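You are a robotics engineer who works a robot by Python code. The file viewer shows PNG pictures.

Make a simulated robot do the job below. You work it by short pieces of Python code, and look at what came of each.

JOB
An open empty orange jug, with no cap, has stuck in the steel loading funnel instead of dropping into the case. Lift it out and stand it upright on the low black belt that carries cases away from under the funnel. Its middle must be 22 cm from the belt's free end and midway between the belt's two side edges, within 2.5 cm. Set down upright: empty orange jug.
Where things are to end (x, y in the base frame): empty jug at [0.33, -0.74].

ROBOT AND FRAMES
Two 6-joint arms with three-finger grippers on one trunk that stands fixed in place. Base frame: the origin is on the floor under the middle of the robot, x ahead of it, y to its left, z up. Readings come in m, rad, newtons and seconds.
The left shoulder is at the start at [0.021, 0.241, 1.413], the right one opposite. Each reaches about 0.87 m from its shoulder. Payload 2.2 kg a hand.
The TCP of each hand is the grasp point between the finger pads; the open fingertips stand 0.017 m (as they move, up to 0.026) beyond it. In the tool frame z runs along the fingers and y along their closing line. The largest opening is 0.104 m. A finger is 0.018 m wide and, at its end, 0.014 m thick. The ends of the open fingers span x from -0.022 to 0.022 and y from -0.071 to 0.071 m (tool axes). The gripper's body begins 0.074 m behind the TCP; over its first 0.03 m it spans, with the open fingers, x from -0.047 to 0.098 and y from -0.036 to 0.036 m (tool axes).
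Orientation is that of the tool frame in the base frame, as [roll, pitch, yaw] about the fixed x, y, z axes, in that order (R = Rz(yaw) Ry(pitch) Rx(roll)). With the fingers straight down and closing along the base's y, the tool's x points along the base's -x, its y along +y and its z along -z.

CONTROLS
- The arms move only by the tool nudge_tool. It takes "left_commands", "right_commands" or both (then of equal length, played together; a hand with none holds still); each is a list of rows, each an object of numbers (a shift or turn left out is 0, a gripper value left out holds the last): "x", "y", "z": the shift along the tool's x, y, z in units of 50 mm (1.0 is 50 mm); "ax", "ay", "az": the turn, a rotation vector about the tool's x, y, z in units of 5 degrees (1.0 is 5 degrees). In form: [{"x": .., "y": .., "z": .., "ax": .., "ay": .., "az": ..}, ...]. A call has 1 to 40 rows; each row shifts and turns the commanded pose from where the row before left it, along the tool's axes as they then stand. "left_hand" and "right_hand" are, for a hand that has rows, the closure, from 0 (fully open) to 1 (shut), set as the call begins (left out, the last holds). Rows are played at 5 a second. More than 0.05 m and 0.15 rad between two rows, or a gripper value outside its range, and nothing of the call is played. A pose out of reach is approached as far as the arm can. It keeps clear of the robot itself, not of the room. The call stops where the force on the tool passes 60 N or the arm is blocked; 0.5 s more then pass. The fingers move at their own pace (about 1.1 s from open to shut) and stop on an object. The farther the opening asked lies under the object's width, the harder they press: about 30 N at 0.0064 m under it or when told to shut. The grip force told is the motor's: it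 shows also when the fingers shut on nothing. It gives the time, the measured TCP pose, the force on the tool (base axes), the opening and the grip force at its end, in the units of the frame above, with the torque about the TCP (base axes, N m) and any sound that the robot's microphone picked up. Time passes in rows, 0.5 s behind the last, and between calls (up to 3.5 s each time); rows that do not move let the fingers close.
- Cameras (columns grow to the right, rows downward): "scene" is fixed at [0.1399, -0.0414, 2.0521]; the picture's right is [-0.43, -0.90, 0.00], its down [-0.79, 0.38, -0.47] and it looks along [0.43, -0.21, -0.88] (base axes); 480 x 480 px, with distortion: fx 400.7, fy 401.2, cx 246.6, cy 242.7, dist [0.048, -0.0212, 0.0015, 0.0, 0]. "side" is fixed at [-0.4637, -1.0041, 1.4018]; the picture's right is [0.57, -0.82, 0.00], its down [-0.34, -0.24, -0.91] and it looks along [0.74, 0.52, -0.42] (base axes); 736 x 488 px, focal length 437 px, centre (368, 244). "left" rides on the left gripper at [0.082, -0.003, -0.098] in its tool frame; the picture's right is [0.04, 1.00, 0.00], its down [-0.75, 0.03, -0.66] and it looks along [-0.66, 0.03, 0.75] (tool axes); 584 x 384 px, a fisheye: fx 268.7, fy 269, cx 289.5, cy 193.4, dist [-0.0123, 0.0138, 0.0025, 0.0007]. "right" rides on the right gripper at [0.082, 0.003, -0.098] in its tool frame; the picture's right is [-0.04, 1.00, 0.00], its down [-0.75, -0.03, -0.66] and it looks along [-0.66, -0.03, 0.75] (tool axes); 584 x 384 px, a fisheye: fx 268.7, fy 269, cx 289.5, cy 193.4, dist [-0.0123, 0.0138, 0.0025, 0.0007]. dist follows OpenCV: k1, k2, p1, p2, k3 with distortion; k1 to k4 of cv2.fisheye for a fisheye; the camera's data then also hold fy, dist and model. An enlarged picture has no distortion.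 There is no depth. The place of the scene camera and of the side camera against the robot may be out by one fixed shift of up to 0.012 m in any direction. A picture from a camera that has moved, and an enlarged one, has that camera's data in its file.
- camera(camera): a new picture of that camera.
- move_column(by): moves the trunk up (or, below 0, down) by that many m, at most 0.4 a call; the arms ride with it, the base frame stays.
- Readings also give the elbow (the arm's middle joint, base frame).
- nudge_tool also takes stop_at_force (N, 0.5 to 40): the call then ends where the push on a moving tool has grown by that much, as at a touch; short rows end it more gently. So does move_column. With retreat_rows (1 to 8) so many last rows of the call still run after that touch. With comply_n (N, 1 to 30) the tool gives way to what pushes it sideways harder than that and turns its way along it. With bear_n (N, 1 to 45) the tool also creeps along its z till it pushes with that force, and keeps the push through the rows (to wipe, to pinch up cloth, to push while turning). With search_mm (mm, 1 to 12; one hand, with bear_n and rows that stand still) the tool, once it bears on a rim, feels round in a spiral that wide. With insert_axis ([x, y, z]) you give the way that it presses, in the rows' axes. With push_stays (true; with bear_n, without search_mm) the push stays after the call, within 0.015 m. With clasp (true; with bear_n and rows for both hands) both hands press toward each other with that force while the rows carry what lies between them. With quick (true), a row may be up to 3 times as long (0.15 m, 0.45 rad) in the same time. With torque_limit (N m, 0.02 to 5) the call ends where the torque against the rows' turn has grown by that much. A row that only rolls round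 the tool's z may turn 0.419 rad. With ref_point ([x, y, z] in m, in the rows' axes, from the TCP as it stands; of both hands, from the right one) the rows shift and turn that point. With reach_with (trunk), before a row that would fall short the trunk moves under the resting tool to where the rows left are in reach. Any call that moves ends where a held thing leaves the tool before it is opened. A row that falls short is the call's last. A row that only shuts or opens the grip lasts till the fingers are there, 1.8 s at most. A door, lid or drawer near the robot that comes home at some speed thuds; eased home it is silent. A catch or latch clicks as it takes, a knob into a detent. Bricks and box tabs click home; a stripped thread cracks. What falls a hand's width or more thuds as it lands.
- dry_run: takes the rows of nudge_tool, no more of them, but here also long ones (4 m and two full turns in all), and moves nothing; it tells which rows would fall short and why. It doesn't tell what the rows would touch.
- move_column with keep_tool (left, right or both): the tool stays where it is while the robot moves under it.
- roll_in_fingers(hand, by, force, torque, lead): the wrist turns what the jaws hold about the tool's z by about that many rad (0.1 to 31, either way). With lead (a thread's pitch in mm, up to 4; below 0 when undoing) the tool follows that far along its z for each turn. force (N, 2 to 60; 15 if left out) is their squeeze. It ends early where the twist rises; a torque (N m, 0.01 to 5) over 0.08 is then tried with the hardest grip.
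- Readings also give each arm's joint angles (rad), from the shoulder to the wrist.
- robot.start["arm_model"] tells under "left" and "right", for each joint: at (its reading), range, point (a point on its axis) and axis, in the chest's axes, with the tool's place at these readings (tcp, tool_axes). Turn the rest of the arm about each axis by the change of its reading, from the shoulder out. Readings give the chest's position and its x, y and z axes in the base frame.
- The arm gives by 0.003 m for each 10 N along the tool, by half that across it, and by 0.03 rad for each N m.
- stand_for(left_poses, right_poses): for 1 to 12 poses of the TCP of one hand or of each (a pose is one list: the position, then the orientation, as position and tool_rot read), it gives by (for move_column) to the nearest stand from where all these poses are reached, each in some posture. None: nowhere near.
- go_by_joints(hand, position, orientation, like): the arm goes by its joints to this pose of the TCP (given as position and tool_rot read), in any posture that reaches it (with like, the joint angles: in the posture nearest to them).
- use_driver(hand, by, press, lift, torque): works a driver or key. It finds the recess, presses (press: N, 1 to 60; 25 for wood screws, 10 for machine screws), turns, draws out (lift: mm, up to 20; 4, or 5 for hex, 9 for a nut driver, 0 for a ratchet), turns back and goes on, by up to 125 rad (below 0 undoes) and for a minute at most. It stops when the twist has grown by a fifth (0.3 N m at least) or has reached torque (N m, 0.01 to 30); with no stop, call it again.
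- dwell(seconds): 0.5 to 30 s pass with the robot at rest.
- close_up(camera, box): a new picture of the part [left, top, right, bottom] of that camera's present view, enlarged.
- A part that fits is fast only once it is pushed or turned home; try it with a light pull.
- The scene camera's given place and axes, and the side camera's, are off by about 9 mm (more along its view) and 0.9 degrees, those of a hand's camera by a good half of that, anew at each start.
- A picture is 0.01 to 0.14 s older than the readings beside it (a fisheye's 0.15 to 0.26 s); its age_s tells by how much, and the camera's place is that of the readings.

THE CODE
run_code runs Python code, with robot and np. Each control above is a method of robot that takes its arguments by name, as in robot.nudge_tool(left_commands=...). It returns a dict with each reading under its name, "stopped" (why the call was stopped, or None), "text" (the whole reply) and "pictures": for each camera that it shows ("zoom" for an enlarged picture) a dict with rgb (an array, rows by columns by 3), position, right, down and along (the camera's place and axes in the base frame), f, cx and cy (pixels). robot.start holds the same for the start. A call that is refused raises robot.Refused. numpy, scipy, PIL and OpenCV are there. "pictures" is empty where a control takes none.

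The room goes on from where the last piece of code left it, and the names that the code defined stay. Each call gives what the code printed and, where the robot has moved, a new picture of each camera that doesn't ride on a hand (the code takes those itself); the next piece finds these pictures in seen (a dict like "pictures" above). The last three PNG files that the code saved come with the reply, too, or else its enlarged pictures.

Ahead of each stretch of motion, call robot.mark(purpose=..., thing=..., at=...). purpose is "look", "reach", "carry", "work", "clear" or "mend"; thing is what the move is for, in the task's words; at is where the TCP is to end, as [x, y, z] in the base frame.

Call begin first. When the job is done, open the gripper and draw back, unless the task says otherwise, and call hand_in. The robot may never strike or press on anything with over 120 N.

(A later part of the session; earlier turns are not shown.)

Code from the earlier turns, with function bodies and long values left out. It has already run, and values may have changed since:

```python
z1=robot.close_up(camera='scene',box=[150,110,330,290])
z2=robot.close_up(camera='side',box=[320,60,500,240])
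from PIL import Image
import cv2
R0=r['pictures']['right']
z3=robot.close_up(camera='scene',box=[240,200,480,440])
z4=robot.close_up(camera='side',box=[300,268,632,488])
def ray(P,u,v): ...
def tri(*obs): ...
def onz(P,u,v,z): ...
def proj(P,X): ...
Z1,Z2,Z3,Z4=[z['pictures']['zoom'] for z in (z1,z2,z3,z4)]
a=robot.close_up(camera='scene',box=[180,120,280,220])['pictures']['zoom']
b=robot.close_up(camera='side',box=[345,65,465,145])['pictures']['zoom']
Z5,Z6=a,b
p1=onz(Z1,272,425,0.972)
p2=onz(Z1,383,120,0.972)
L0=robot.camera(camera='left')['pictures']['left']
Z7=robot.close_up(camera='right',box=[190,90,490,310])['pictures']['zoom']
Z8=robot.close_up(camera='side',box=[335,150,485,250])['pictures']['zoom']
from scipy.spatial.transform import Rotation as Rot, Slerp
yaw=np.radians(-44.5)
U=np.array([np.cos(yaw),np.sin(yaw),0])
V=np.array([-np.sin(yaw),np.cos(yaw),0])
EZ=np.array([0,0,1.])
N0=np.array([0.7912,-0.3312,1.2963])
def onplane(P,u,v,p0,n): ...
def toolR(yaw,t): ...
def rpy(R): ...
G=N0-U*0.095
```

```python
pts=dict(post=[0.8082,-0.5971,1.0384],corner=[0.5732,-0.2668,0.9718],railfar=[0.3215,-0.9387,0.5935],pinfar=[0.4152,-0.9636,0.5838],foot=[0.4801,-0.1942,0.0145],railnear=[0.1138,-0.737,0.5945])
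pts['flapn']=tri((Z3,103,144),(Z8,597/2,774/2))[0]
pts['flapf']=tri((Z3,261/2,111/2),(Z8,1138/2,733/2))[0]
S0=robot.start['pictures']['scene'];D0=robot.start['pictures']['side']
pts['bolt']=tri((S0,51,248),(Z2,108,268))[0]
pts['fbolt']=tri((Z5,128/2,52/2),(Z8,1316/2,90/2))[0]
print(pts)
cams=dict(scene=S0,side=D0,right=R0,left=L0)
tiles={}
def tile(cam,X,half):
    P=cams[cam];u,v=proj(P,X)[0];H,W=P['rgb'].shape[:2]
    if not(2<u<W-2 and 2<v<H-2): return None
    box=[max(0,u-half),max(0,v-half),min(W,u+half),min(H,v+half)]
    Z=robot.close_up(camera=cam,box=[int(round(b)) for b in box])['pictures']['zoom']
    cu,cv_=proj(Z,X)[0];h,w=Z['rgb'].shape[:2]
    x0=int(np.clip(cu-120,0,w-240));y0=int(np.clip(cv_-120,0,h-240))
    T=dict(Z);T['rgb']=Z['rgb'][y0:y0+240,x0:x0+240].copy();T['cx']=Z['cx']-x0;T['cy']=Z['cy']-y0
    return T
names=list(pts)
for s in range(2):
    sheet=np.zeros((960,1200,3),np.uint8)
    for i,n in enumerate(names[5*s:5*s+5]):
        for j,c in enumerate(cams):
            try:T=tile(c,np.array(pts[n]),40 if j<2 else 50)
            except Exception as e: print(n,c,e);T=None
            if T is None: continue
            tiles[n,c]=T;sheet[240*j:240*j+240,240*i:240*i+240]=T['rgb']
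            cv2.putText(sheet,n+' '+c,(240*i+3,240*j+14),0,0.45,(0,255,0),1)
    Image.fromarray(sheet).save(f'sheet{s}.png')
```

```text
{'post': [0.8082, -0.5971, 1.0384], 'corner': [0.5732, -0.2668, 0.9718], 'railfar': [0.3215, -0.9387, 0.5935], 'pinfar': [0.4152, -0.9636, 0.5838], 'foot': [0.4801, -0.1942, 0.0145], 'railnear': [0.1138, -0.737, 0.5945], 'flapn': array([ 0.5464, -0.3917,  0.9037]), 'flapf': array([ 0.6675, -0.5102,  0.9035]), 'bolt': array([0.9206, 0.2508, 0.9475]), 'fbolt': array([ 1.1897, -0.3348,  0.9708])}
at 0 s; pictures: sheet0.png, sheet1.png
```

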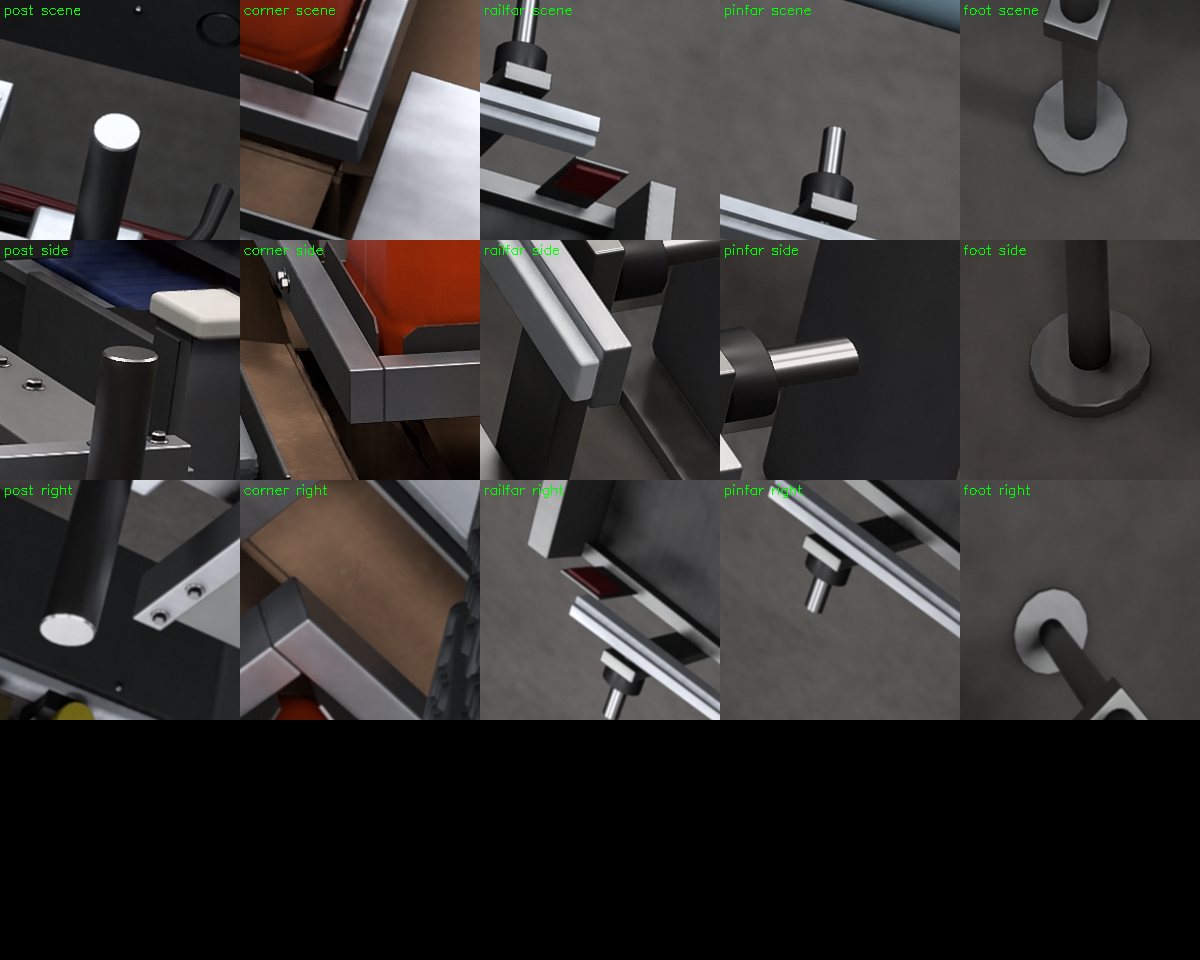

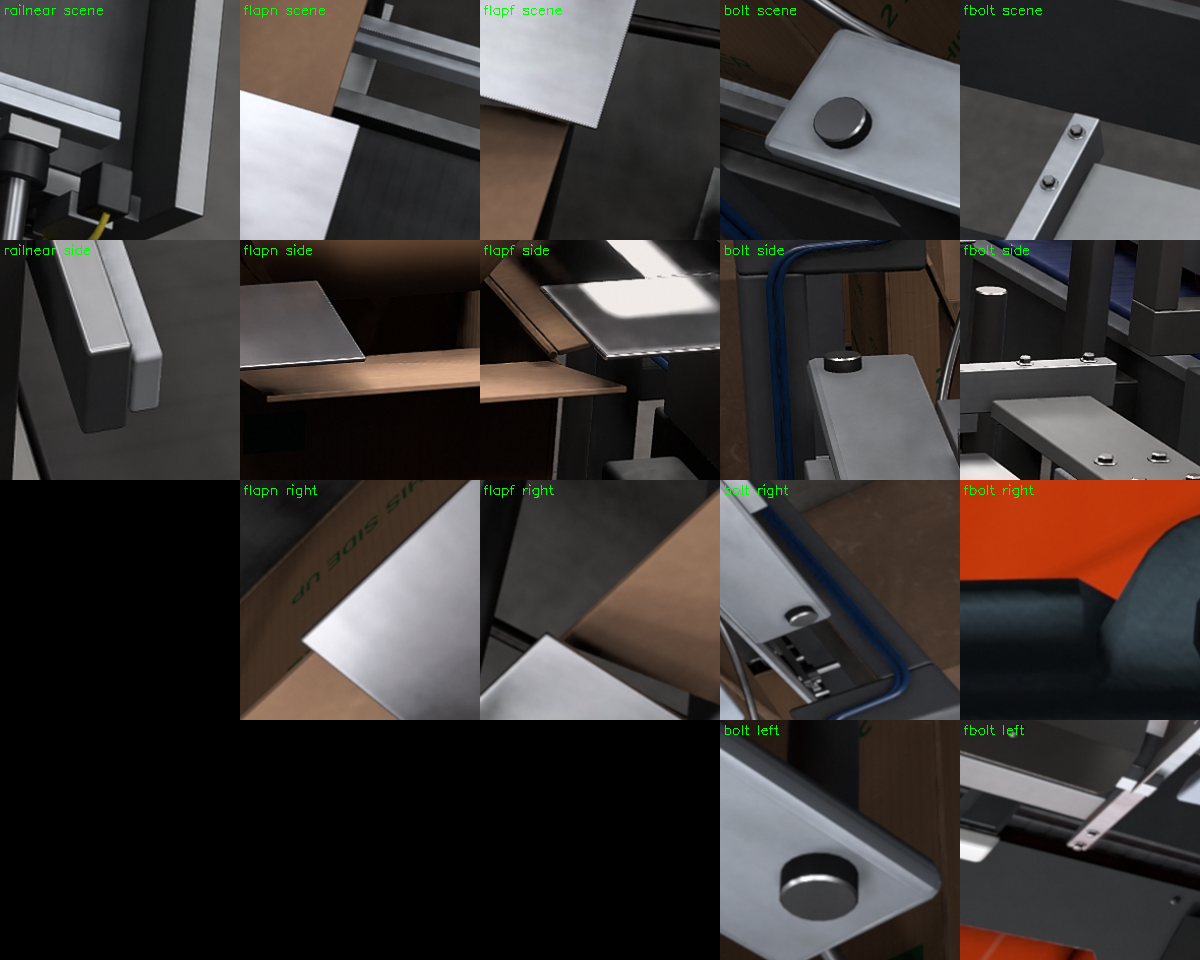

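```python
from scipy.optimize import least_squares
raw={'post':dict(scene=(117,131),side=(130,354),right=(67,630)),
'corner':dict(scene=(359,141),side=(351,372),right=(309,620)),
'railfar':dict(scene=(600,118),side=(631,346),right=(569,611)),
'pinfar':dict(scene=(834,128),side=(856,356),right=(814,611)),
'foot':dict(scene=(1080,124),side=(1090,358),right=(1051,631)),
'railnear':dict(scene=(120,138),side=(91,352)),
'flapn':dict(scene=(359,126),side=(366,358),right=(302,640)),
'flapf':dict(scene=(597,127),side=(607,357),right=(547,635)),
'bolt':dict(scene=(839,119),side=(843,355),right=(802,618),left=(818,897)),
'fbolt':dict(scene=(1076,130),side=(1089,354),left=(1080,847))}
OBS=[]
for n,d in raw.items():
    for c,(u,v) in d.items(): OBS.append((n,c,tiles[n,c],u%240,v%240))
OBS+=[('neck','scene',Z5,550/2-.25,156/2-.25),('neck','side',Z6,982/2-.25,179/2-.25)]
OBS+=[('foot2','scene',S0,127,334),('foot2','left',L0,577/2,181/2),('foot2','side',D0,323,336)]
CN=['scene','side','right','left']
def corr(P,e):
    M=np.stack([P['right'],P['down'],P['along']],1)
    M2=M@Rot.from_rotvec(e[3:]).as_matrix()
    Q=dict(P);Q['position']=np.array(P['position'])+M@e[:3];Q['right'],Q['down'],Q['along']=M2.T
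    return Q
def solve(OBS,extra=None):
    PN=sorted(set(o[0] for o in OBS))
    X0=np.array([tri(*[(o[2],o[3],o[4]) for o in OBS if o[0]==n])[0] for n in PN])
    def res(x,show=False):
        E=x[:24].reshape(4,6);X=dict(zip(PN,x[27:].reshape(-1,3)));sh=x[24:27];r=[]
        for n,c,P,u,v in OBS:
            Q=corr(P,E[CN.index(c)]);o,d=ray(Q,u,v)
            if c in('scene','side'):o=o+sh
            w=X[n]-o;w/=np.linalg.norm(w)
            s=max(0.0007,1.2/P['f'])
            r+=list(np.cross(w,d)/s)
            if show and np.linalg.norm(np.cross(w,d))/s>1.5:print(n,c,np.linalg.norm(np.cross(w,d))/s)
        for i in range(4):
            k=1 if i<2 else .55
            r+=list(E[i,:3]/(np.array([.005,.005,.008])*k))+list(E[i,3:]/(np.radians(.55)*k))
        r+=list(sh/.005)
        r+=[(X['flapn'][2]-X['flapf'][2])/.001,(X['railfar'][2]-X['railnear'][2])/.001,(X['foot'][2]-X['foot2'][2])/.002,(X['foot'][2]-.011)/.003]
        if extra:r+=extra(X)
        return np.array(r)
    s=least_squares(res,np.r_[np.zeros(27),X0.ravel()],x_scale=0.01)
    res(s.x,True);sd=np.sqrt(np.diag(np.linalg.inv(s.jac.T@s.jac)))[27:].reshape(-1,3)
    X=dict(zip(PN,s.x[27:].reshape(-1,3)))
    print('cost',s.cost);E=s.x[:24].reshape(4,6);print(E[:,:3],np.degrees(E[:,3:]),s.x[24:27])
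    for n,d in zip(PN,sd):print(n,X[n],d)
    return E,s.x[24:27],X
E,SH,X=solve(OBS)
def C(P,c):
    Q=corr(P,E[CN.index(c)])
    if c in('scene','side'):Q['position']=Q['position']+SH
    return Q
Z9=robot.close_up(camera='scene',box=[300,235,380,315])['pictures']['zoom']
Z10=robot.close_up(camera='side',box=[305,50,425,130])['pictures']['zoom']
def overlay(P,pl,name,sc=2):
    im=np.array(Image.fromarray(P['rgb']).resize((P['rgb'].shape[1]*sc,P['rgb'].shape[0]*sc),Image.LANCZOS))
    for pts_,col in pl:
        uv=(proj(P,np.array(pts_,float))+.5)*sc-.5
        for q in uv: cv2.circle(im,(int(round(q[0])),int(round(q[1]))),2,col,-1)
    Image.fromarray(im).save(name)
p=np.array(robot.start['right_position']);R=Rot.from_euler('xyz',robot.start['right_tool_rot']).as_matrix()
tp=[p+R@np.array(a) for a in [(0,0,0),(.022,.052,.017),(-.022,.052,.017),(.009,-.052,.017),(-.009,-.052,.017)]]
overlay(C(Z9,'scene'),[(tp,(0,255,0))],'a.png');overlay(C(Z10,'side'),[(tp,(0,255,0))],'b.png')
```

```text
cost 9.326170464483816
[[-0.0007 -0.0027 -0.0109]
 [ 0.0015  0.0017  0.003 ]
 [ 0.0015 -0.0004  0.0005]
 [-0.0014 -0.0007  0.0003]] [[ 0.73    0.3724  0.5936]
 [-0.0181  0.6621  0.2794]
 [ 0.1929  0.4886  0.0454]
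 [-0.037  -0.2075 -0.2959]] [ 0.0018 -0.0005  0.003 ]
bolt [0.9534 0.2418 0.9466] [0.0043 0.0029 0.0033]
corner [ 0.5831 -0.2772  0.9663] [0.003  0.0025 0.0028]
fbolt [ 1.218  -0.3557  0.9714] [0.0042 0.0035 0.0035]
flapf [ 0.6812 -0.5274  0.905 ] [0.0032 0.0028 0.0028]
flapn [ 0.5592 -0.4073  0.9048] [0.003  0.0026 0.0028]
foot [ 0.5018 -0.2102  0.0111] [0.0048 0.0042 0.0029]
foot2 [0.9508 0.2438 0.011 ] [0.0068 0.0061 0.0035]
neck [ 0.8106 -0.3474  1.2982] [0.0033 0.0027 0.003 ]
pinfar [ 0.4214 -0.9802  0.5877] [0.0042 0.0038 0.0036]
post [ 0.8212 -0.6174  1.0414] [0.0034 0.003  0.0031]
railfar [ 0.3286 -0.9573  0.6036] [0.0041 0.0038 0.0034]
railnear [ 0.1128 -0.7414  0.6037] [0.0038 0.0035 0.0034]
at 0 s; pictures: a.png, b.png
```

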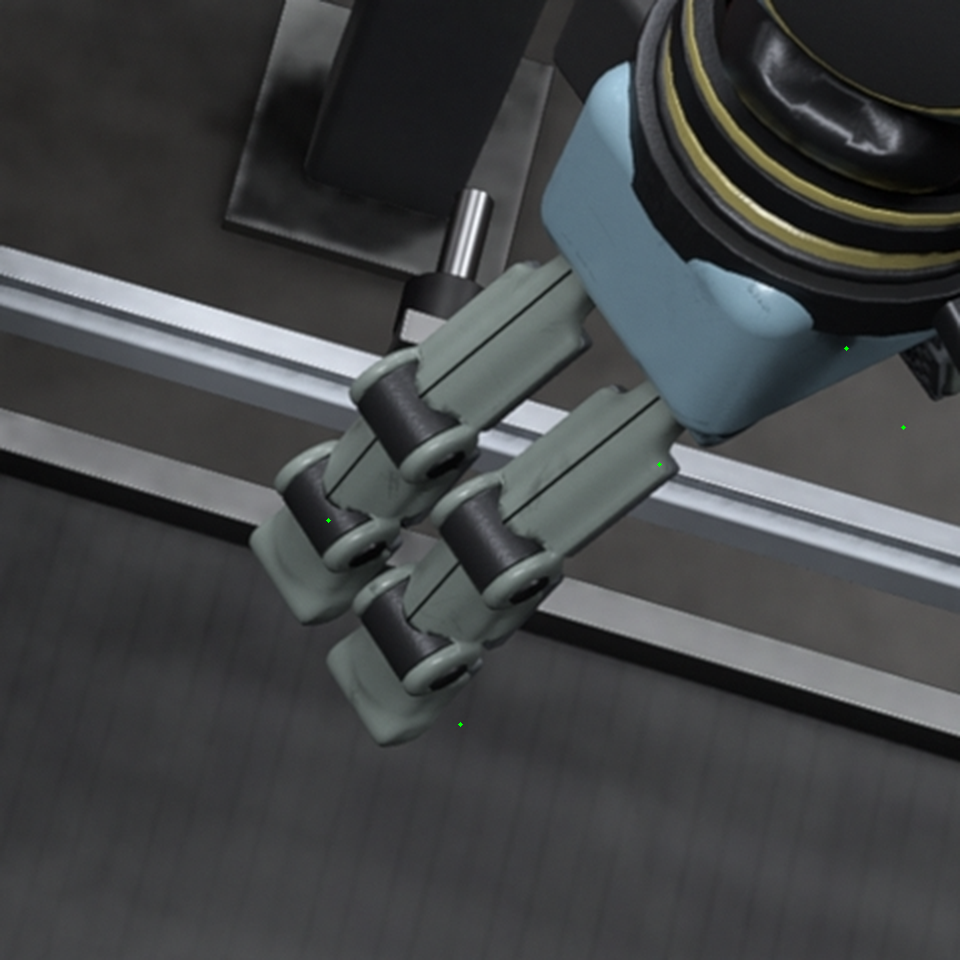

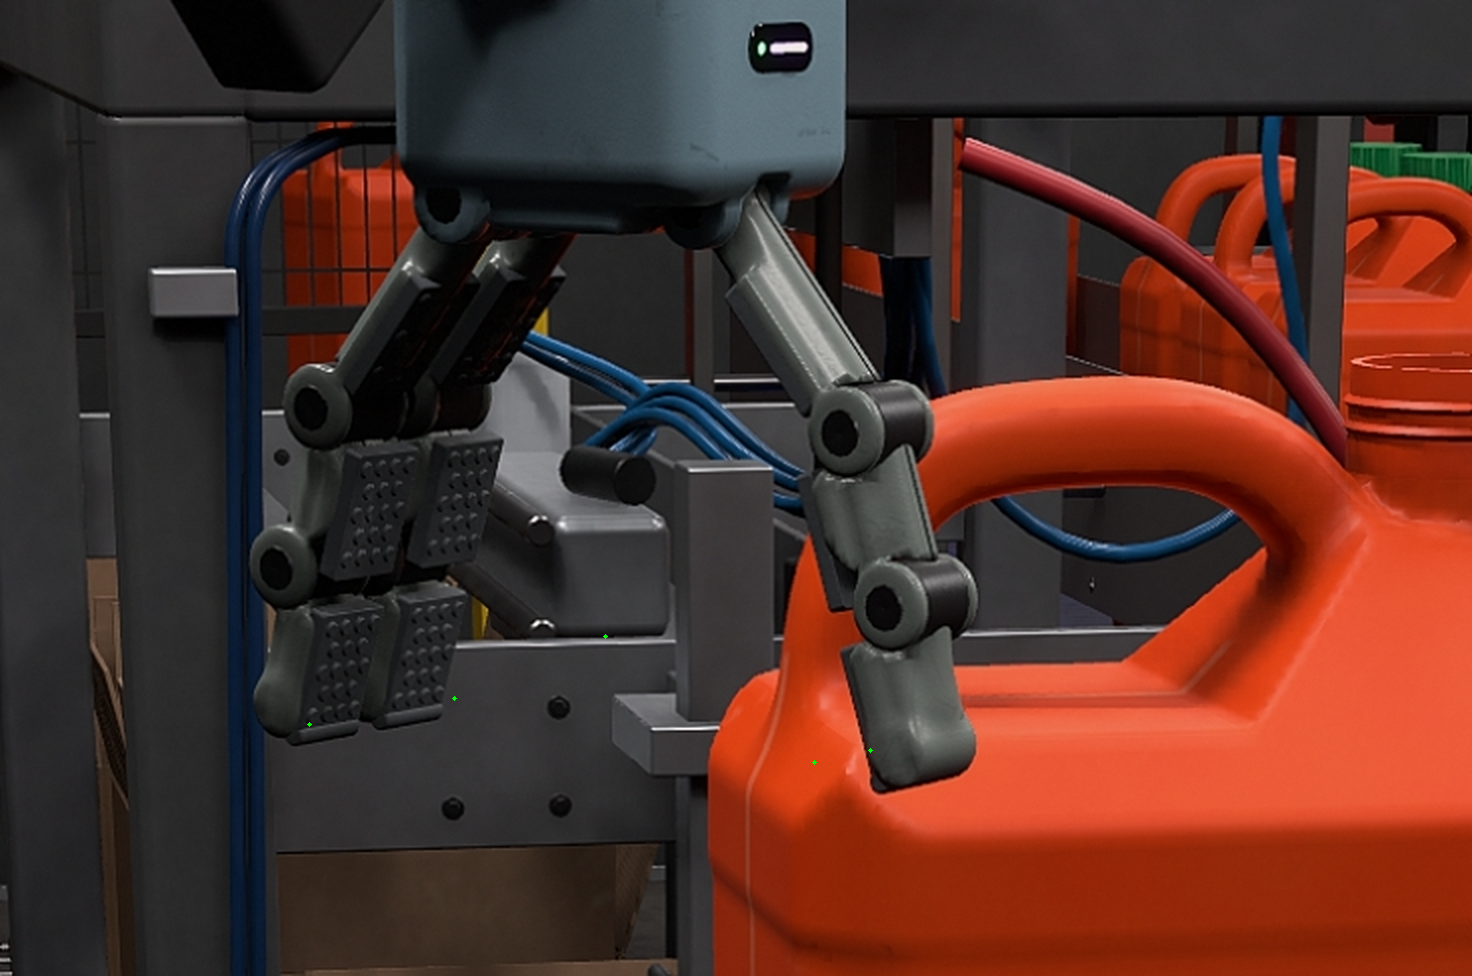

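```python
yaw=np.radians(-45)
U=np.array([np.cos(yaw),np.sin(yaw),0]);V=np.array([-np.sin(yaw),np.cos(yaw),0])
N0=X['neck']
c1,c3,c5=[C(z,'scene') for z in (Z1,Z3,Z5)];c2,c4,c6,c8=[C(z,'side') for z in (Z2,Z4,Z6,Z8)];c7=C(Z7,'right')
def uvz(p,o=N0): return np.array([(p-o)@U,(p-o)@V,p[2]])
for nm,a,b in [('seam',(338,955),(263,722)),('seamtop',(337,808),(296,500)),('notch n',(697,597),(775,540)),('notch f',(258,480),(635,480))]:
    p,e=tri((c5,a[0]/2,a[1]/2),(c6,b[0]/2,b[1]/2));print(nm,uvz(p),e)
for nm,(u,v) in dict(t0=(300,450),t1=(320,360),t2=(450,213),t3=(520,198),t4=(620,193),t5=(700,198),t6=(780,222),t7=(850,280),b1=(455,338),b2=(510,314),b3=(600,303),b4=(680,303),b5=(745,325),flat=(600,513),seam2=(266,970)).items():
    print(nm,uvz(onplane(c6,u/2,v/2,N0,V)))
print('handle edges',[uvz(onz(c5,u/2,v/2,1.286)) for u,v in [(347,470),(480,510),(385,390),(515,440)]])
print('lip',uvz(onplane(c8,200,202,N0-V*0.09,V)))
print('case corner',tri((c4,302,119),(c7,308/2,256*584/768)),tri((c4,172,133),(c7,446/2,168*584/768)))
T0=np.array([0.33,-0.74,0])
print('rail inner',uvz(onz(C(tiles['railfar','side'],'side'),578%240,370%240,0.601),T0),uvz(onz(C(tiles['railnear','side'],'side'),162,352%240,0.601),T0))
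for z in (0.48,0.49,0.5):print('belt end',[uvz(onz(c3,u/2,v/2,z),T0) for u,v in [(790,480),(775,660),(600,412)]])
for n in X:print(n,uvz(X[n],T0))
AM=robot.start['arm_model']['right']
def fk(q,chest=np.array(robot.start['chest position']),CA=np.array(robot.start['chest axes']).T):
    Rm=np.eye(3);t=np.zeros(3);P=[]
    for i in range(7):
        p=np.array(AM['point'][i]);P.append(Rm@p+t)
        if i==2: continue
        Ri=Rot.from_rotvec(np.array(AM['axis'][i])*(q[i]-AM['at'][i])).as_matrix()
        t=t+Rm@(p-Ri@p);Rm=Rm@Ri
    return chest+CA@(Rm@np.array(AM['tcp'])+t),CA@Rm@np.array(AM['tool_axes']).T,[chest+CA@p for p in P]
idx=[0,1,3,4,5,6];rg=np.array(AM['range'])[idx]
def ik(p,R,q0,dz=0):
    ch=np.array(robot.start['chest position'])+EZ*dz
    def f(x):
        q=np.zeros(7);q[idx]=x;a,b,_=fk(q,ch)
        return np.r_[a-p,0.2*Rot.from_matrix(b@R.T).as_rotvec()]
    s=least_squares(f,np.clip(np.array(q0)[idx],rg[:,0]+1e-4,rg[:,1]-1e-4),bounds=(rg[:,0],rg[:,1]))
    q=np.zeros(7);q[idx]=s.x
    return q,np.linalg.norm(s.fun),fk(q,ch)[2][3]
q0=np.array(robot.start['right_joint angles'])
G=N0-U*0.095;G[2]=1.283
for t in (35,40,45,50,55):
    R=toolR(yaw,np.radians(t))
    for dz in (0,0.1):
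        for h in (0,0.1):
            print(t,dz,h,*ik(G+EZ*h,R,q0,dz))
    for dz in (-0.1,-0.2,-0.3):
        print('  place',dz,*ik(T0-U*0.03+EZ*0.83,R,[0.3,0.8,0,1,1,-0.5,0],dz))
```

```text
seam [-0.1823  0.0007  1.1709] [0.0005, 0.0005]
seamtop [-0.1725  0.0013  1.2256] [0.002, 0.002]
notch n [-0.0693 -0.0658  1.2208] [0.0009, 0.0009]
notch f [-0.0707  0.0633  1.2199] [0.0005, 0.0005]
t0 [-0.1735  0.      1.2368]
t1 [-0.1685  0.      1.2581]
t2 [-0.136   0.      1.2919]
t3 [-0.1184  0.      1.2951]
t4 [-0.093   0.      1.2959]
t5 [-0.0726  0.      1.2945]
t6 [-0.0518  0.      1.2886]
t7 [-0.0331  0.      1.2746]
b1 [-0.1343  0.      1.2626]
b2 [-0.1204  0.      1.268 ]
b3 [-0.0974  0.      1.2702]
b4 [-0.0769  0.      1.2699]
b5 [-0.0599  0.      1.2644]
flat [-0.0961  0.      1.2199]
seam2 [-0.1822  0.      1.1079]
handle edges [array([-0.1083,  0.0178,  1.286 ]), array([-0.1096, -0.0192,  1.286 ]), array([-0.0802,  0.0178,  1.286 ]), array([-0.0851, -0.02  ,  1.286 ])]
lip [-0.1702 -0.09    0.9811]
case corner (array([ 0.7891, -0.4577,  0.4691]), [0.0019, 0.0019]) (array([ 0.631 , -0.2968,  0.4678]), [0.0038, 0.0038])
rail inner [ 0.1309 -0.1585  0.601 ] [-0.1349 -0.1558  0.601 ]
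belt end [array([ 0.1133, -0.206 ,  0.48  ]), array([-0.0736, -0.2107,  0.48  ]), array([ 0.1249, -0.0123,  0.48  ])]
belt end [array([ 0.1086, -0.2025,  0.49  ]), array([-0.0771, -0.2071,  0.49  ]), array([ 0.1201, -0.0099,  0.49  ])]
belt end [array([ 0.1039, -0.1989,  0.5   ]), array([-0.0806, -0.2035,  0.5   ]), array([ 0.1154, -0.0076,  0.5   ])]
bolt [-0.2535  1.1351  0.9466]
corner [-0.1483  0.5062  0.9663]
fbolt [0.3561 0.8997 0.9714]
flapf [0.098  0.3987 0.905 ]
flapn [-0.0732  0.3974  0.9048]
foot [-0.2531  0.4961  0.0111]
foot2 [-0.2567  1.1346  0.011 ]
neck [0.0622 0.6174 1.2982]
pinfar [ 0.2344 -0.1052  0.5877]
post [0.2606 0.434  1.0414]
railfar [ 0.1527 -0.1546  0.6036]
railnear [-0.1526 -0.1546  0.6037]
35 0 0 [-0.6643  2.5656  0.      1.694   1.8556  0.0947  1.33  ] 0.21217635828318107 [ 0.2224 -0.4281  1.6205]
35 0 0.1 [-0.5026  2.5656  0.      1.6906  0.4401  0.0766  2.7486] 0.21691554609625846 [ 0.1865 -0.4281  1.6503]
35 0.1 0 [-0.8422  2.5656  0.      1.6638  2.1294  0.2027  1.052 ] 0.2162838140774892 [ 0.2559 -0.4281  1.6814]
35 0.1 0.1 [-0.6643  2.5656  0.      1.694   1.8556  0.0947  1.33  ] 0.21217635828318107 [ 0.2224 -0.4281  1.7205]
  place -0.1 [-0.5793  1.2119  0.      1.4283  0.5975 -0.5383  1.1637] 1.368873458146408e-10 [-0.0209 -0.5624  1.196 ]
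  place -0.2 [-0.743   1.5708  0.      1.538   0.7395 -0.6388  1.4384] 0.04750955885125397 [ 0.0424 -0.5843  1.1927]
  place -0.3 [-0.3406  1.5709  0.      1.5056  1.0913 -1.1187  0.9874] 0.08857061183569231 [ 0.0488 -0.5843  1.1031]
40 0 0 [-0.6637  2.5656  0.      1.7261  2.4929  0.1482  0.6422] 0.21226539214076573 [ 0.2223 -0.4281  1.6206]
40 0 0.1 [-0.5009  2.5656  0.      1.7227  2.1592  0.0386  0.9756] 0.21633634605273314 [ 0.186  -0.4281  1.6506]
40 0.1 0 [-0.8437  2.5656  0.      1.6907  2.4038  0.2572  0.7309] 0.21704775276596805 [ 0.2561 -0.4281  1.681 ]
40 0.1 0.1 [-0.6637  2.5656  0.      1.7261  2.4929  0.1482  0.6422] 0.21226539214076573 [ 0.2223 -0.4281  1.7206]
  place -0.1 [-0.6058  1.189   0.      1.4523  0.3581 -0.5122  1.3697] 2.7398744098720555e-10 [-0.0282 -0.5596  1.1911]
  place -0.2 [-0.8186  1.5707  0.      1.5975  0.3901 -0.6579  1.7883] 0.0479397433466807 [ 0.0408 -0.5843  1.191 ]
  place -0.3 [-0.4093  1.5708  0.      1.6082  0.8601 -1.1053  1.2366] 0.09479909118142577 [ 0.048  -0.5843  1.1011]
45 0 0 [-0.6662  2.5656  0.      1.7541  2.7176  0.2265  0.367 ] 0.21251732966715087 [ 0.2228 -0.4281  1.6201]
45 0 0.1 [-0.501   2.5656  0.      1.7552  2.8623  0.1208  0.2177] 0.21576535940548233 [ 0.1861 -0.4281  1.6506]
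45 0.1 0 [-0.8479  2.5656  0.      1.7148  2.5609  0.3259  0.5267] 0.21805194227675287 [ 0.2568 -0.4281  1.6801]
45 0.1 0.1 [-0.6662  2.5656  0.      1.7541  2.7176  0.2265  0.367 ] 0.21251732966715087 [ 0.2228 -0.4281  1.7201]
  place -0.1 [-0.6152  1.1515  0.      1.465   0.1177 -0.5085  1.555 ] 2.6120683765915466e-10 [-0.0362 -0.5546  1.1819]
  place -0.2 [-0.8962  1.5707  0.      1.6389  0.0879 -0.7119  2.0858] 0.04503068694712011 [ 0.039  -0.5843  1.1895]
  place -0.3 [-0.5153  1.5707  0.      1.7112  0.5709 -1.1139  1.5373] 0.09779614684631087 [ 0.0465 -0.5843  1.0982]
50 0 0 [-0.6276  2.5656  0.      1.8143 -0.0005 -0.2923  3.002 ] 0.21452189082349943 [ 0.2147 -0.4281  1.6277]
50 0 0.1 [-0.4862  2.5656  0.      1.7983  0.0145 -0.2073  3.002 ] 0.21546634579411794 [ 0.1826 -0.4281  1.653 ]
50 0.1 0 [-0.8546  2.5656  0.      1.7363  2.6512  0.4013  0.3886] 0.21928985578784596 [ 0.2579 -0.4281  1.6784]
50 0.1 0.1 [-0.6276  2.5656  0.      1.8143 -0.0005 -0.2923  3.002 ] 0.21452189082349943 [ 0.2147 -0.4281  1.7277]
  place -0.1 [-0.6118  1.1034  0.      1.4666 -0.1115 -0.5172  1.7139] 1.0482415486632232e-10 [-0.0444 -0.5475  1.1696]
  place -0.2 [-0.9636  1.5707  0.      1.6628 -0.1353 -0.781   2.3008] 0.039445348929276765 [ 0.0373 -0.5843  1.1883]
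  place -0.3 [-0.6449  1.5707  0.      1.7822  0.2701 -1.1398  1.8342] 0.09693525510053083 [ 0.0443 -0.5843  1.095 ]
55 0 0 [-0.6411  2.5656  0.      1.8387 -0.0639 -0.3943  3.002 ] 0.21492723773541034 [ 0.2176 -0.4281  1.6251]
55 0 0.1 [-0.4949  2.5656  0.      1.8248 -0.0449 -0.3045  3.002 ] 0.21506357546209248 [ 0.1846 -0.4281  1.6516]
55 0.1 0 [-0.7968  2.5656  0.      1.8271 -0.1079 -0.4746  3.002 ] 0.22527873661998646 [ 0.248  -0.4281  1.6919]
55 0.1 0.1 [-0.6411  2.5656  0.      1.8387 -0.0639 -0.3943  3.002 ] 0.21492723773541034 [ 0.2176 -0.4281  1.7251]
  place -0.1 [-0.5989  1.0488  0.      1.4571 -0.3299 -0.5311  1.8528] 3.4696951547974984e-11 [-0.0519 -0.5386  1.1552]
  place -0.2 [-1.0179  1.5707  0.      1.6761 -0.2932 -0.8525  2.4485] 0.03197736387389131 [ 0.0359 -0.5843  1.1874]
  place -0.3 [-0.7679  1.5707  0.      1.8107  0.0094 -1.1739  2.0805] 0.09257544143081396 [ 0.0419 -0.5843  1.0921]
at 0 s; pictures: none, as the robot has not moved
```

```python
qg=[1.2,0.0,0,0.7,1.0,-1.0,0]
for t in (30,35,40,45,50,55):
    R=toolR(yaw,np.radians(t))
    for dz in (0,0.1):
        for h in (0,0.1):
            print(t,dz,h,*[np.round(a,3) for a in ik(G+EZ*h,R,qg,dz)])
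    for dz in (0,-0.05,-0.1):
        print('  place',dz,*[np.round(a,3) for a in ik(T0-U*0.03+EZ*0.815,R,[0.3,0.8,0,1,1,-0.5,0],dz)])
    for h in (0.9,1.0,1.1,1.2,1.38):
        print('  above',h,*[np.round(a,3) for a in ik(T0-U*0.03+EZ*h,R,[0.3,0.8,0,1,1,-0.5,0],0)])
```

```text
30 0 0 [ 1.389 -0.057  0.     0.556 -0.392 -1.572  0.765] 0.0 [ 0.363 -0.221  1.38 ]
30 0 0.1 [ 1.718 -0.054  0.     0.184 -0.374 -1.523  0.784] 0.003 [ 0.355 -0.223  1.492]
30 0.1 0 [ 1.232 -0.057  0.     0.563 -0.403 -1.433  0.819] 0.0 [ 0.353 -0.221  1.427]
30 0.1 0.1 [ 1.389 -0.057  0.     0.556 -0.392 -1.572  0.765] 0.0 [ 0.363 -0.221  1.48 ]
  place 0 [-0.132  0.812  0.     0.938  0.736 -0.538  0.449] 0.0 [ 0.018 -0.49   1.175]
  place -0.05 [-0.291  0.952  0.     1.171  0.739 -0.61   0.663] 0.0 [-0.009 -0.521  1.164]
  place -0.1 [-0.464  1.141  0.     1.348  0.79  -0.616  0.876] 0.0 [-0.017 -0.553  1.172]
  above 0.9 [-0.406  1.076  0.     1.299  0.771 -0.624  0.807] 0.0 [-0.017 -0.543  1.252]
  above 1.0 [-0.787  1.571  0.     1.477  0.944 -0.522  1.252] 0.026 [ 0.041 -0.584  1.392]
  above 1.1 [-0.415  1.571  0.     1.442  1.221 -1.012  0.882] 0.073 [ 0.048 -0.584  1.401]
  above 1.2 [-0.036  1.571  0.     1.384  1.291 -1.425  0.671] 0.088 [ 0.051 -0.584  1.412]
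  above 1.38 [ 0.59   1.571  0.     1.401  1.197 -1.89   0.488] 0.056 [ 0.046 -0.584  1.43 ]
35 0 0 [ 1.303 -0.078  0.     0.706 -0.469 -1.573  0.75 ] 0.0 [ 0.358 -0.214  1.351]
35 0 0.1 [ 1.557 -0.074  0.     0.495 -0.451 -1.615  0.738] 0.0 [ 0.363 -0.216  1.438]
35 0.1 0 [ 1.152 -0.077  0.     0.693 -0.482 -1.424  0.818] 0.0 [ 0.345 -0.214  1.401]
35 0.1 0.1 [ 1.303 -0.078  0.     0.706 -0.469 -1.573  0.75 ] 0.0 [ 0.358 -0.214  1.451]
  place 0 [-0.174  0.798  0.     0.971  0.598 -0.445  0.59 ] 0.0 [ 0.008 -0.487  1.172]
  place -0.05 [-0.333  0.939  0.     1.204  0.578 -0.529  0.818] 0.0 [-0.018 -0.518  1.162]
  place -0.1 [-0.509  1.133  0.     1.382  0.596 -0.551  1.062] 0.0 [-0.025 -0.552  1.172]
  above 0.9 [-0.45   1.066  0.     1.333  0.59  -0.553  0.979] 0.0 [-0.025 -0.541  1.251]
  above 1.0 [-0.842  1.571  0.     1.527  0.595 -0.511  1.601] 0.029 [ 0.04  -0.584  1.391]
  above 1.1 [-0.464  1.571  0.     1.527  1.012 -0.982  1.103] 0.08 [ 0.047 -0.584  1.4  ]
  above 1.2 [-0.061  1.571  0.     1.45   1.193 -1.396  0.78 ] 0.098 [ 0.051 -0.584  1.411]
  above 1.38 [ 0.585  1.571  0.     1.433  1.162 -1.863  0.515] 0.067 [ 0.046 -0.584  1.43 ]
40 0 0 [ 1.234 -0.098  0.     0.814 -0.547 -1.548  0.741] 0.0 [ 0.352 -0.207  1.328]
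40 0 0.1 [ 1.458 -0.094  0.     0.673 -0.528 -1.624  0.709] 0.0 [ 0.363 -0.209  1.404]
40 0.1 0 [ 1.088 -0.097  0.     0.785 -0.564 -1.395  0.824] 0.0 [ 0.336 -0.208  1.381]
40 0.1 0.1 [ 1.234 -0.098  0.     0.814 -0.547 -1.548  0.741] 0.0 [ 0.352 -0.207  1.428]
  place 0 [-0.203  0.778  0.     0.986  0.399 -0.359  0.777] 0.0 [-0.    -0.482  1.168]
  place -0.05 [-0.363  0.918  0.     1.222  0.372 -0.463  1.001] 0.0 [-0.026 -0.514  1.158]
  place -0.1 [-0.537  1.111  0.     1.405  0.369 -0.512  1.259] 0.0 [-0.032 -0.549  1.167]
  above 0.9 [-0.479  1.044  0.     1.354  0.372 -0.504  1.169] 0.0 [-0.033 -0.538  1.247]
  above 1.0 [-0.903  1.571  0.     1.572  0.252 -0.547  1.942] 0.028 [ 0.039 -0.584  1.389]
  above 1.1 [-0.544  1.571  0.     1.625  0.732 -0.975  1.396] 0.084 [ 0.046 -0.584  1.398]
  above 1.2 [-0.103  1.571  0.     1.536  1.061 -1.374  0.932] 0.108 [ 0.05  -0.584  1.41 ]
  above 1.38 [ 0.576  1.571  0.     1.468  1.122 -1.837  0.549] 0.078 [ 0.046 -0.584  1.43 ]
45 0 0 [ 1.173 -0.119  0.     0.898 -0.625 -1.508  0.738] 0.0 [ 0.346 -0.2    1.308]
45 0 0.1 [ 1.382 -0.114  0.     0.795 -0.605 -1.602  0.69 ] 0.0 [ 0.361 -0.202  1.378]
45 0.1 0 [ 1.033 -0.117  0.     0.854 -0.648 -1.352  0.836] 0.0 [ 0.328 -0.201  1.364]
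45 0.1 0.1 [ 1.173 -0.119  0.     0.898 -0.625 -1.508  0.738] 0.0 [ 0.346 -0.2    1.408]
  place 0 [-0.22   0.753  0.     0.985  0.108 -0.286  1.046] 0.0 [-0.006 -0.476  1.162]
  place -0.05 [-0.38   0.89   0.     1.228  0.122 -0.413  1.217] 0.0 [-0.033 -0.508  1.152]
  place -0.1 [-0.551  1.077  0.     1.416  0.127 -0.494  1.451] 0.0 [-0.04  -0.543  1.159]
  above 0.9 [-0.495  1.013  0.     1.364  0.13  -0.475  1.368] 0.0 [-0.04  -0.532  1.239]
  above 1.0 [-0.962  1.571  0.     1.605 -0.018 -0.614  2.206] 0.024 [ 0.037 -0.584  1.388]
  above 1.1 [-0.654  1.571  0.     1.709  0.414 -0.994  1.718] 0.085 [ 0.044 -0.584  1.395]
  above 1.2 [-0.171  1.571  0.     1.642  0.88  -1.364  1.136] 0.115 [ 0.05  -0.584  1.408]
  above 1.38 [ 0.563  1.571  0.     1.509  1.077 -1.812  0.592] 0.089 [ 0.046 -0.584  1.43 ]
50 0 0 [ 1.118 -0.138  0.     0.964 -0.704 -1.457  0.74 ] 0.0 [ 0.339 -0.194  1.291]
50 0 0.1 [ 1.317 -0.134  0.     0.889 -0.68  -1.563  0.677] 0.0 [ 0.357 -0.195  1.356]
50 0.1 0 [ 0.984 -0.135  0.     0.905 -0.734 -1.3    0.856] 0.0 [ 0.319 -0.195  1.349]
50 0.1 0.1 [ 1.118 -0.138  0.     0.964 -0.704 -1.457  0.74 ] 0.0 [ 0.339 -0.194  1.391]
  place 0 [-0.225  0.723  0.     0.967 -0.316 -0.237  1.439] 0.0 [-0.009 -0.468  1.156]
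  place -0.05 [-0.387  0.856  0.     1.22  -0.168 -0.382  1.463] 0.0 [-0.037 -0.5    1.144]
  place -0.1 [-0.552  1.034  0.     1.416 -0.114 -0.49   1.631] 0.0 [-0.047 -0.536  1.148]
  above 0.9 [-0.499  0.973  0.     1.361 -0.124 -0.461  1.565] 0.0 [-0.046 -0.525  1.23 ]
  above 1.0 [-1.013  1.571  0.     1.628 -0.209 -0.691  2.389] 0.018 [ 0.036 -0.584  1.387]
  above 1.1 [-0.771  1.571  0.     1.756  0.122 -1.031  2.003] 0.082 [ 0.042 -0.584  1.392]
  above 1.2 [-0.277  1.571  0.     1.755  0.646 -1.368  1.388] 0.119 [ 0.049 -0.584  1.405]
  above 1.38 [ 0.543  1.571  0.     1.556  1.024 -1.789  0.648] 0.1 [ 0.046 -0.584  1.429]
55 0 0 [ 1.068 -0.157  0.     1.017 -0.783 -1.397  0.75 ] 0.0 [ 0.331 -0.187  1.275]
55 0 0.1 [ 1.258 -0.153  0.     0.965 -0.755 -1.511  0.671] 0.0 [ 0.352 -0.189  1.337]
55 0.1 0 [ 0.939 -0.152  0.     0.941 -0.824 -1.242  0.886] 0.0 [ 0.311 -0.189  1.337]
55 0.1 0.1 [ 1.068 -0.157  0.     1.017 -0.783 -1.397  0.75 ] 0.0 [ 0.331 -0.187  1.375]
  place 0 [-0.218  0.691  0.     0.932 -0.846 -0.23   1.934] 0.0 [-0.008 -0.46   1.149]
  place -0.05 [-0.383  0.817  0.     1.2   -0.485 -0.37   1.729] 0.0 [-0.04  -0.491  1.134]
  place -0.1 [-0.544  0.985  0.     1.404 -0.351 -0.496  1.797] 0.0 [-0.053 -0.527  1.136]
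  above 0.9 [-0.493  0.929  0.     1.347 -0.38  -0.459  1.758] 0.0 [-0.051 -0.516  1.218]
  above 1.0 [-1.056  1.571  0.     1.643 -0.343 -0.768  2.514] 0.011 [ 0.035 -0.584  1.387]
  above 1.1 [-0.87   1.571  0.     1.771 -0.109 -1.075  2.22 ] 0.076 [ 0.04  -0.584  1.39 ]
  above 1.2 [-0.417  1.571  0.     1.845  0.377 -1.385  1.657] 0.121 [ 0.048 -0.584  1.401]
  above 1.38 [ 0.514  1.571  0.     1.611  0.958 -1.768  0.719] 0.111 [ 0.047 -0.584  1.428]
at 0 s; pictures: none, as the robot has not moved
```

```python
RG=toolR(yaw,np.radians(40))
H=N0-U*0.090;H[2]=1.284
G=H-RG[:,2]*0.003
PRE=G-RG[:,2]*0.11
def rows_for(p0,R0_,poses):
    rows=[];p=np.array(p0);R=R0_
    for p1,R1 in poses:
        d=R.T@(p1-p)/0.05;a=np.degrees(Rot.from_matrix(R.T@R1).as_rotvec())/5
        rows.append(dict(zip(['x','y','z','ax','ay','az'],map(float,[*d,*a]))));p,R=np.array(p1),R1
    return rows
def line(p0,R0_,p1,R1,n,ease=False):
    sl=Slerp([0,1],Rot.from_matrix([R0_,R1]));s=np.linspace(0,1,n+1)[1:]
    if ease:s=(1-np.cos(np.pi*s))/2
    return [(p0+(p1-p0)*a,sl(a).as_matrix()) for a in s]
p0=np.array(robot.start['right_position']);Rs=Rot.from_euler('xyz',robot.start['right_tool_rot']).as_matrix()
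print(PRE,G,rpy(RG))
print(robot.dry_run(right_commands=rows_for(p0,Rs,line(p0,Rs,PRE,RG,14)))['text'])
qp,e,_=ik(PRE,RG,qg);print(qp,e)
for s in np.linspace(0,1,21):
    p,R,P=fk(q0+(qp-q0)*s)
    d=(PRE-p0)/np.linalg.norm(PRE-p0)
    print(round(s,2),p,uvz(p),'off',round(np.linalg.norm(np.cross(p-p0,d)),3),'z',R[:,2],'elbow',P[3])
```

```text
[ 0.6956 -0.2324  1.3706] [ 0.7456 -0.2824  1.2863] [-3.1416  0.6981  2.3562]
right hand would fall short: row 3, 4, 5, 6, 7, 8, 9, 10, 11, 12, 13, 14 (row 3: joint 2 at its end (1 is at the shoulder); short by 0.017 m and 0.035 rad; another posture of the arm reaches the last pose; with reach_with the robot looks for a place from which the rows are in reach)
[ 1.2623 -0.2016  0.      1.0589 -0.6387 -1.8108  0.6421] 1.29714471768823e-10
0.0 [ 0.3576 -0.4091  1.282 ] [-0.2767 -0.3639  1.282 ] off 0.001 z [-0.0001  0.0016 -1.    ] elbow [ 0.0827 -0.5116  1.6175]
0.05 [ 0.3819 -0.4399  1.293 ] [-0.2378 -0.3685  1.293 ] off 0.04 z [ 0.1211 -0.0133 -0.9926] elbow [ 0.0653 -0.5353  1.5871]
0.1 [ 0.4037 -0.4712  1.3024] [-0.2002 -0.3752  1.3024] off 0.079 z [ 0.2332 -0.034  -0.9719] elbow [ 0.0524 -0.5546  1.5528]
0.15 [ 0.4233 -0.5022  1.3094] [-0.1645 -0.3833  1.3094] off 0.116 z [ 0.3324 -0.0604 -0.9412] elbow [ 0.0448 -0.5693  1.5157]
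0.2 [ 0.4409 -0.5318  1.3131] [-0.1311 -0.3918  1.3131] off 0.15 z [ 0.4161 -0.0914 -0.9047] elbow [ 0.0427 -0.579   1.4769]
0.25 [ 0.4572 -0.5589  1.3133] [-0.1003 -0.3994  1.3133] off 0.181 z [ 0.483  -0.1256 -0.8666] elbow [ 0.0463 -0.5838  1.4377]
0.3 [ 0.4729 -0.5824  1.3096] [-0.0726 -0.4049  1.3096] off 0.209 z [ 0.5328 -0.1613 -0.8308] elbow [ 0.0557 -0.5836  1.3992]
0.35 [ 0.4889 -0.6011  1.3024] [-0.0482 -0.4068  1.3024] off 0.232 z [ 0.5665 -0.1964 -0.8003] elbow [ 0.0704 -0.5782  1.3627]
0.4 [ 0.5057 -0.6137  1.2923] [-0.0273 -0.4039  1.2923] off 0.25 z [ 0.5858 -0.2288 -0.7775] elbow [ 0.0901 -0.5678  1.3293]
0.45 [ 0.5241 -0.6195  1.2803] [-0.0102 -0.395   1.2803] off 0.264 z [ 0.593  -0.257  -0.7631] elbow [ 0.1138 -0.5527  1.2999]
0.5 [ 0.5441 -0.6176  1.2678] [ 0.0026 -0.3795  1.2678] off 0.273 z [ 0.5903 -0.28   -0.7571] elbow [ 0.1409 -0.5328  1.2755]
0.55 [ 0.5658 -0.6078  1.2561] [ 0.011  -0.3571  1.2561] off 0.276 z [ 0.58   -0.2974 -0.7584] elbow [ 0.1702 -0.5087  1.2567]
0.6 [ 0.5889 -0.5898  1.2468] [ 0.0146 -0.3281  1.2468] off 0.274 z [ 0.5643 -0.3098 -0.7653] elbow [ 0.2007 -0.4806  1.2439]
0.65 [ 0.6124 -0.5639  1.2414] [ 0.0129 -0.2932  1.2414] off 0.266 z [ 0.545  -0.3185 -0.7756] elbow [ 0.2311 -0.449   1.2373]
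0.7 [ 0.6355 -0.5307  1.2411] [ 0.0058 -0.2534  1.2411] off 0.251 z [ 0.5239 -0.3255 -0.7872] elbow [ 0.2602 -0.4143  1.2371]
0.75 [ 0.657  -0.4911  1.2467] [-0.0071 -0.2102  1.2467] off 0.228 z [ 0.5027 -0.3332 -0.7977] elbow [ 0.2868 -0.377   1.2428]
0.8 [ 0.6755 -0.4458  1.2589] [-0.0259 -0.1651  1.2589] off 0.198 z [ 0.483  -0.3441 -0.8052] elbow [ 0.31   -0.3377  1.2541]
0.85 [ 0.6898 -0.3962  1.2778] [-0.0509 -0.1199  1.2778] off 0.16 z [ 0.4666 -0.3604 -0.8077] elbow [ 0.3285 -0.297   1.2703]
0.9 [ 0.6986 -0.3434  1.3031] [-0.082  -0.0763  1.3031] off 0.114 z [ 0.4553 -0.3839 -0.8033] elbow [ 0.3417 -0.2554  1.2905]
0.95 [ 0.7009 -0.2885  1.3344] [-0.1193 -0.0359  1.3344] off 0.06 z [ 0.4509 -0.4153 -0.7901] elbow [ 0.3488 -0.2136  1.3138]
1.0 [ 0.6956 -0.2324  1.3706] [-0.1626 -0.      1.3706] off 0.0 z [ 0.4545 -0.4545 -0.7661] elbow [ 0.3495 -0.1723  1.3391]
at 0 s; pictures: scene, side
```

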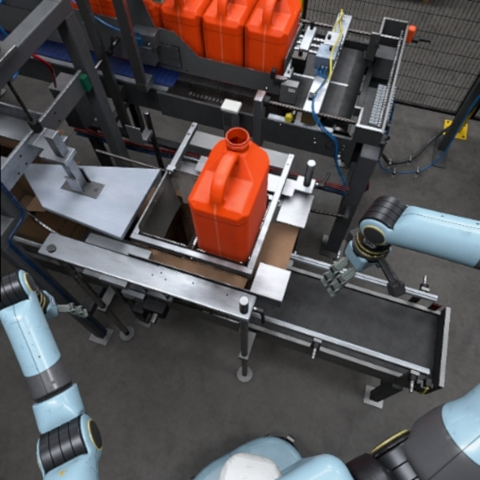

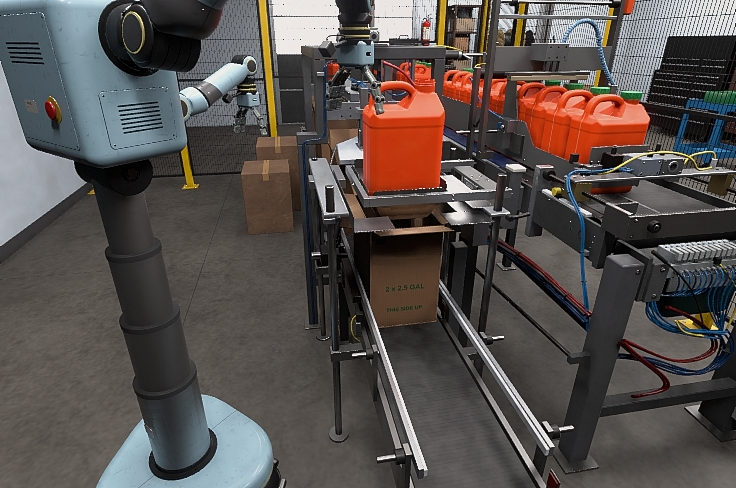

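```python
def jugdist(p):
    a=uvz(p)
    d1=np.linalg.norm(np.maximum(0,np.abs(a-[-0.066,0,1.07])-[0.117,0.085,0.155]))
    d2=np.linalg.norm(np.maximum(0,np.abs(a-[-0.066,0,1.26])-[0.11,0.035,0.04]))
    return min(d1,d2)
hp=np.array([(0.022,.071,.02),(-.022,.071,.02),(0,-.071,.02),(0.1,0.02,-.09),(0.047,.036,-.074),(-.047,.036,-.074)])
out=[]
for x in (0.45,0.5,0.55,0.6):
  for y in (-0.42,-0.37,-0.32,-0.27):
    for z in (1.29,1.33,1.37):
      for t,yw in ((30,-25),(40,-25),(40,-35),(50,-35),(45,-45)):
        M=np.array([x,y,z]);RM=toolR(np.radians(yw),np.radians(t))
        qm,e,_=ik(M,RM,[0.6,0.2,0,1.8,-0.3,-1.7,0.5])
        if e>1e-4 or qm[5]<-1.92: continue
        F=[fk(q0+(qm-q0)*s) for s in np.linspace(0,1,16)];ps=np.array([f[0] for f in F])
        d=(M-p0)/np.linalg.norm(M-p0)
        off=np.linalg.norm(np.cross(ps-p0,d),axis=1).max()
        L=np.linalg.norm(np.diff(ps,axis=0),axis=1).sum()+np.linalg.norm(PRE-M)
        cl=min(jugdist(f[0]+f[1]@h) for f in F for h in hp)
        out.append((round(L,3),x,y,z,t,yw,round(off,3),round(ps[:,2].min(),3),round(cl,3),np.round(qm,2)))
out.sort(key=lambda a:a[0])
for o in out[:15]:print(*o)
print()
for o in [o for o in out if o[6]<0.19 and o[7]>1.24][:15]:print(*o)
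```

```text
0.539 0.55 -0.42 1.29 50 -35 0.092 1.254 0.088 [ 0.62  0.37  0.    2.01 -0.09 -1.87  0.45]
0.54 0.55 -0.37 1.29 50 -35 0.111 1.242 0.057 [ 0.64  0.16  0.    2.04 -0.32 -1.89  0.34]
0.558 0.55 -0.32 1.29 50 -35 0.13 1.228 0.036 [ 0.64 -0.06  0.    2.04 -0.54 -1.86  0.24]
0.572 0.6 -0.37 1.29 40 -25 0.132 1.254 0.038 [ 0.8   0.23  0.    1.78 -0.05 -1.92  0.29]
0.573 0.6 -0.37 1.33 50 -35 0.139 1.268 0.06 [ 0.82  0.12  0.    1.83 -0.35 -1.85  0.32]
0.574 0.6 -0.37 1.29 50 -35 0.133 1.248 0.037 [ 0.73  0.12  0.    1.84 -0.34 -1.78  0.36]
0.577 0.6 -0.32 1.33 50 -35 0.156 1.255 0.025 [ 0.82 -0.05  0.    1.83 -0.52 -1.84  0.27]
0.582 0.6 -0.32 1.29 50 -35 0.151 1.233 0.015 [ 0.73 -0.05  0.    1.85 -0.52 -1.77  0.31]
0.583 0.6 -0.42 1.29 50 -35 0.115 1.261 0.057 [ 0.72  0.29  0.    1.81 -0.17 -1.76  0.41]
0.583 0.6 -0.42 1.33 50 -35 0.121 1.282 0.088 [ 0.82  0.29  0.    1.8  -0.17 -1.83  0.37]
0.586 0.6 -0.42 1.29 40 -25 0.119 1.267 0.061 [ 0.8   0.39  0.    1.73  0.11 -1.87  0.32]
0.587 0.6 -0.37 1.37 50 -35 0.147 1.282 0.072 [ 0.92  0.12  0.    1.8  -0.36 -1.92  0.28]
0.59 0.6 -0.32 1.37 50 -35 0.163 1.273 0.047 [ 0.92 -0.05  0.    1.81 -0.53 -1.91  0.24]
0.594 0.55 -0.27 1.29 50 -35 0.149 1.213 0.021 [ 0.63 -0.28  0.    2.02 -0.75 -1.78  0.18]
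0.594 0.55 -0.27 1.33 50 -35 0.154 1.234 0.035 [ 0.74 -0.28  0.    2.01 -0.77 -1.86  0.14]

0.539 0.55 -0.42 1.29 50 -35 0.092 1.254 0.088 [ 0.62  0.37  0.    2.01 -0.09 -1.87  0.45]
0.54 0.55 -0.37 1.29 50 -35 0.111 1.242 0.057 [ 0.64  0.16  0.    2.04 -0.32 -1.89  0.34]
0.572 0.6 -0.37 1.29 40 -25 0.132 1.254 0.038 [ 0.8   0.23  0.    1.78 -0.05 -1.92  0.29]
0.573 0.6 -0.37 1.33 50 -35 0.139 1.268 0.06 [ 0.82  0.12  0.    1.83 -0.35 -1.85  0.32]
0.574 0.6 -0.37 1.29 50 -35 0.133 1.248 0.037 [ 0.73  0.12  0.    1.84 -0.34 -1.78  0.36]
0.577 0.6 -0.32 1.33 50 -35 0.156 1.255 0.025 [ 0.82 -0.05  0.    1.83 -0.52 -1.84  0.27]
0.583 0.6 -0.42 1.29 50 -35 0.115 1.261 0.057 [ 0.72  0.29  0.    1.81 -0.17 -1.76  0.41]
0.583 0.6 -0.42 1.33 50 -35 0.121 1.282 0.088 [ 0.82  0.29  0.    1.8  -0.17 -1.83  0.37]
0.586 0.6 -0.42 1.29 40 -25 0.119 1.267 0.061 [ 0.8   0.39  0.    1.73  0.11 -1.87  0.32]
0.587 0.6 -0.37 1.37 50 -35 0.147 1.282 0.072 [ 0.92  0.12  0.    1.8  -0.36 -1.92  0.28]
0.59 0.6 -0.32 1.37 50 -35 0.163 1.273 0.047 [ 0.92 -0.05  0.    1.81 -0.53 -1.91  0.24]
0.598 0.6 -0.42 1.37 50 -35 0.129 1.282 0.103 [ 0.92  0.28  0.    1.78 -0.19 -1.9   0.32]
0.609 0.6 -0.42 1.29 40 -35 0.133 1.264 0.058 [ 0.82  0.31  0.    1.71 -0.08 -1.91  0.4 ]
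0.613 0.6 -0.27 1.37 50 -35 0.18 1.26 0.02 [ 0.92 -0.21  0.    1.79 -0.7  -1.87  0.22]
0.618 0.6 -0.37 1.29 45 -45 0.16 1.247 0.036 [ 0.81  0.07  0.    1.73 -0.48 -1.87  0.45]
at 0 s; pictures: none, as the robot has not moved
```

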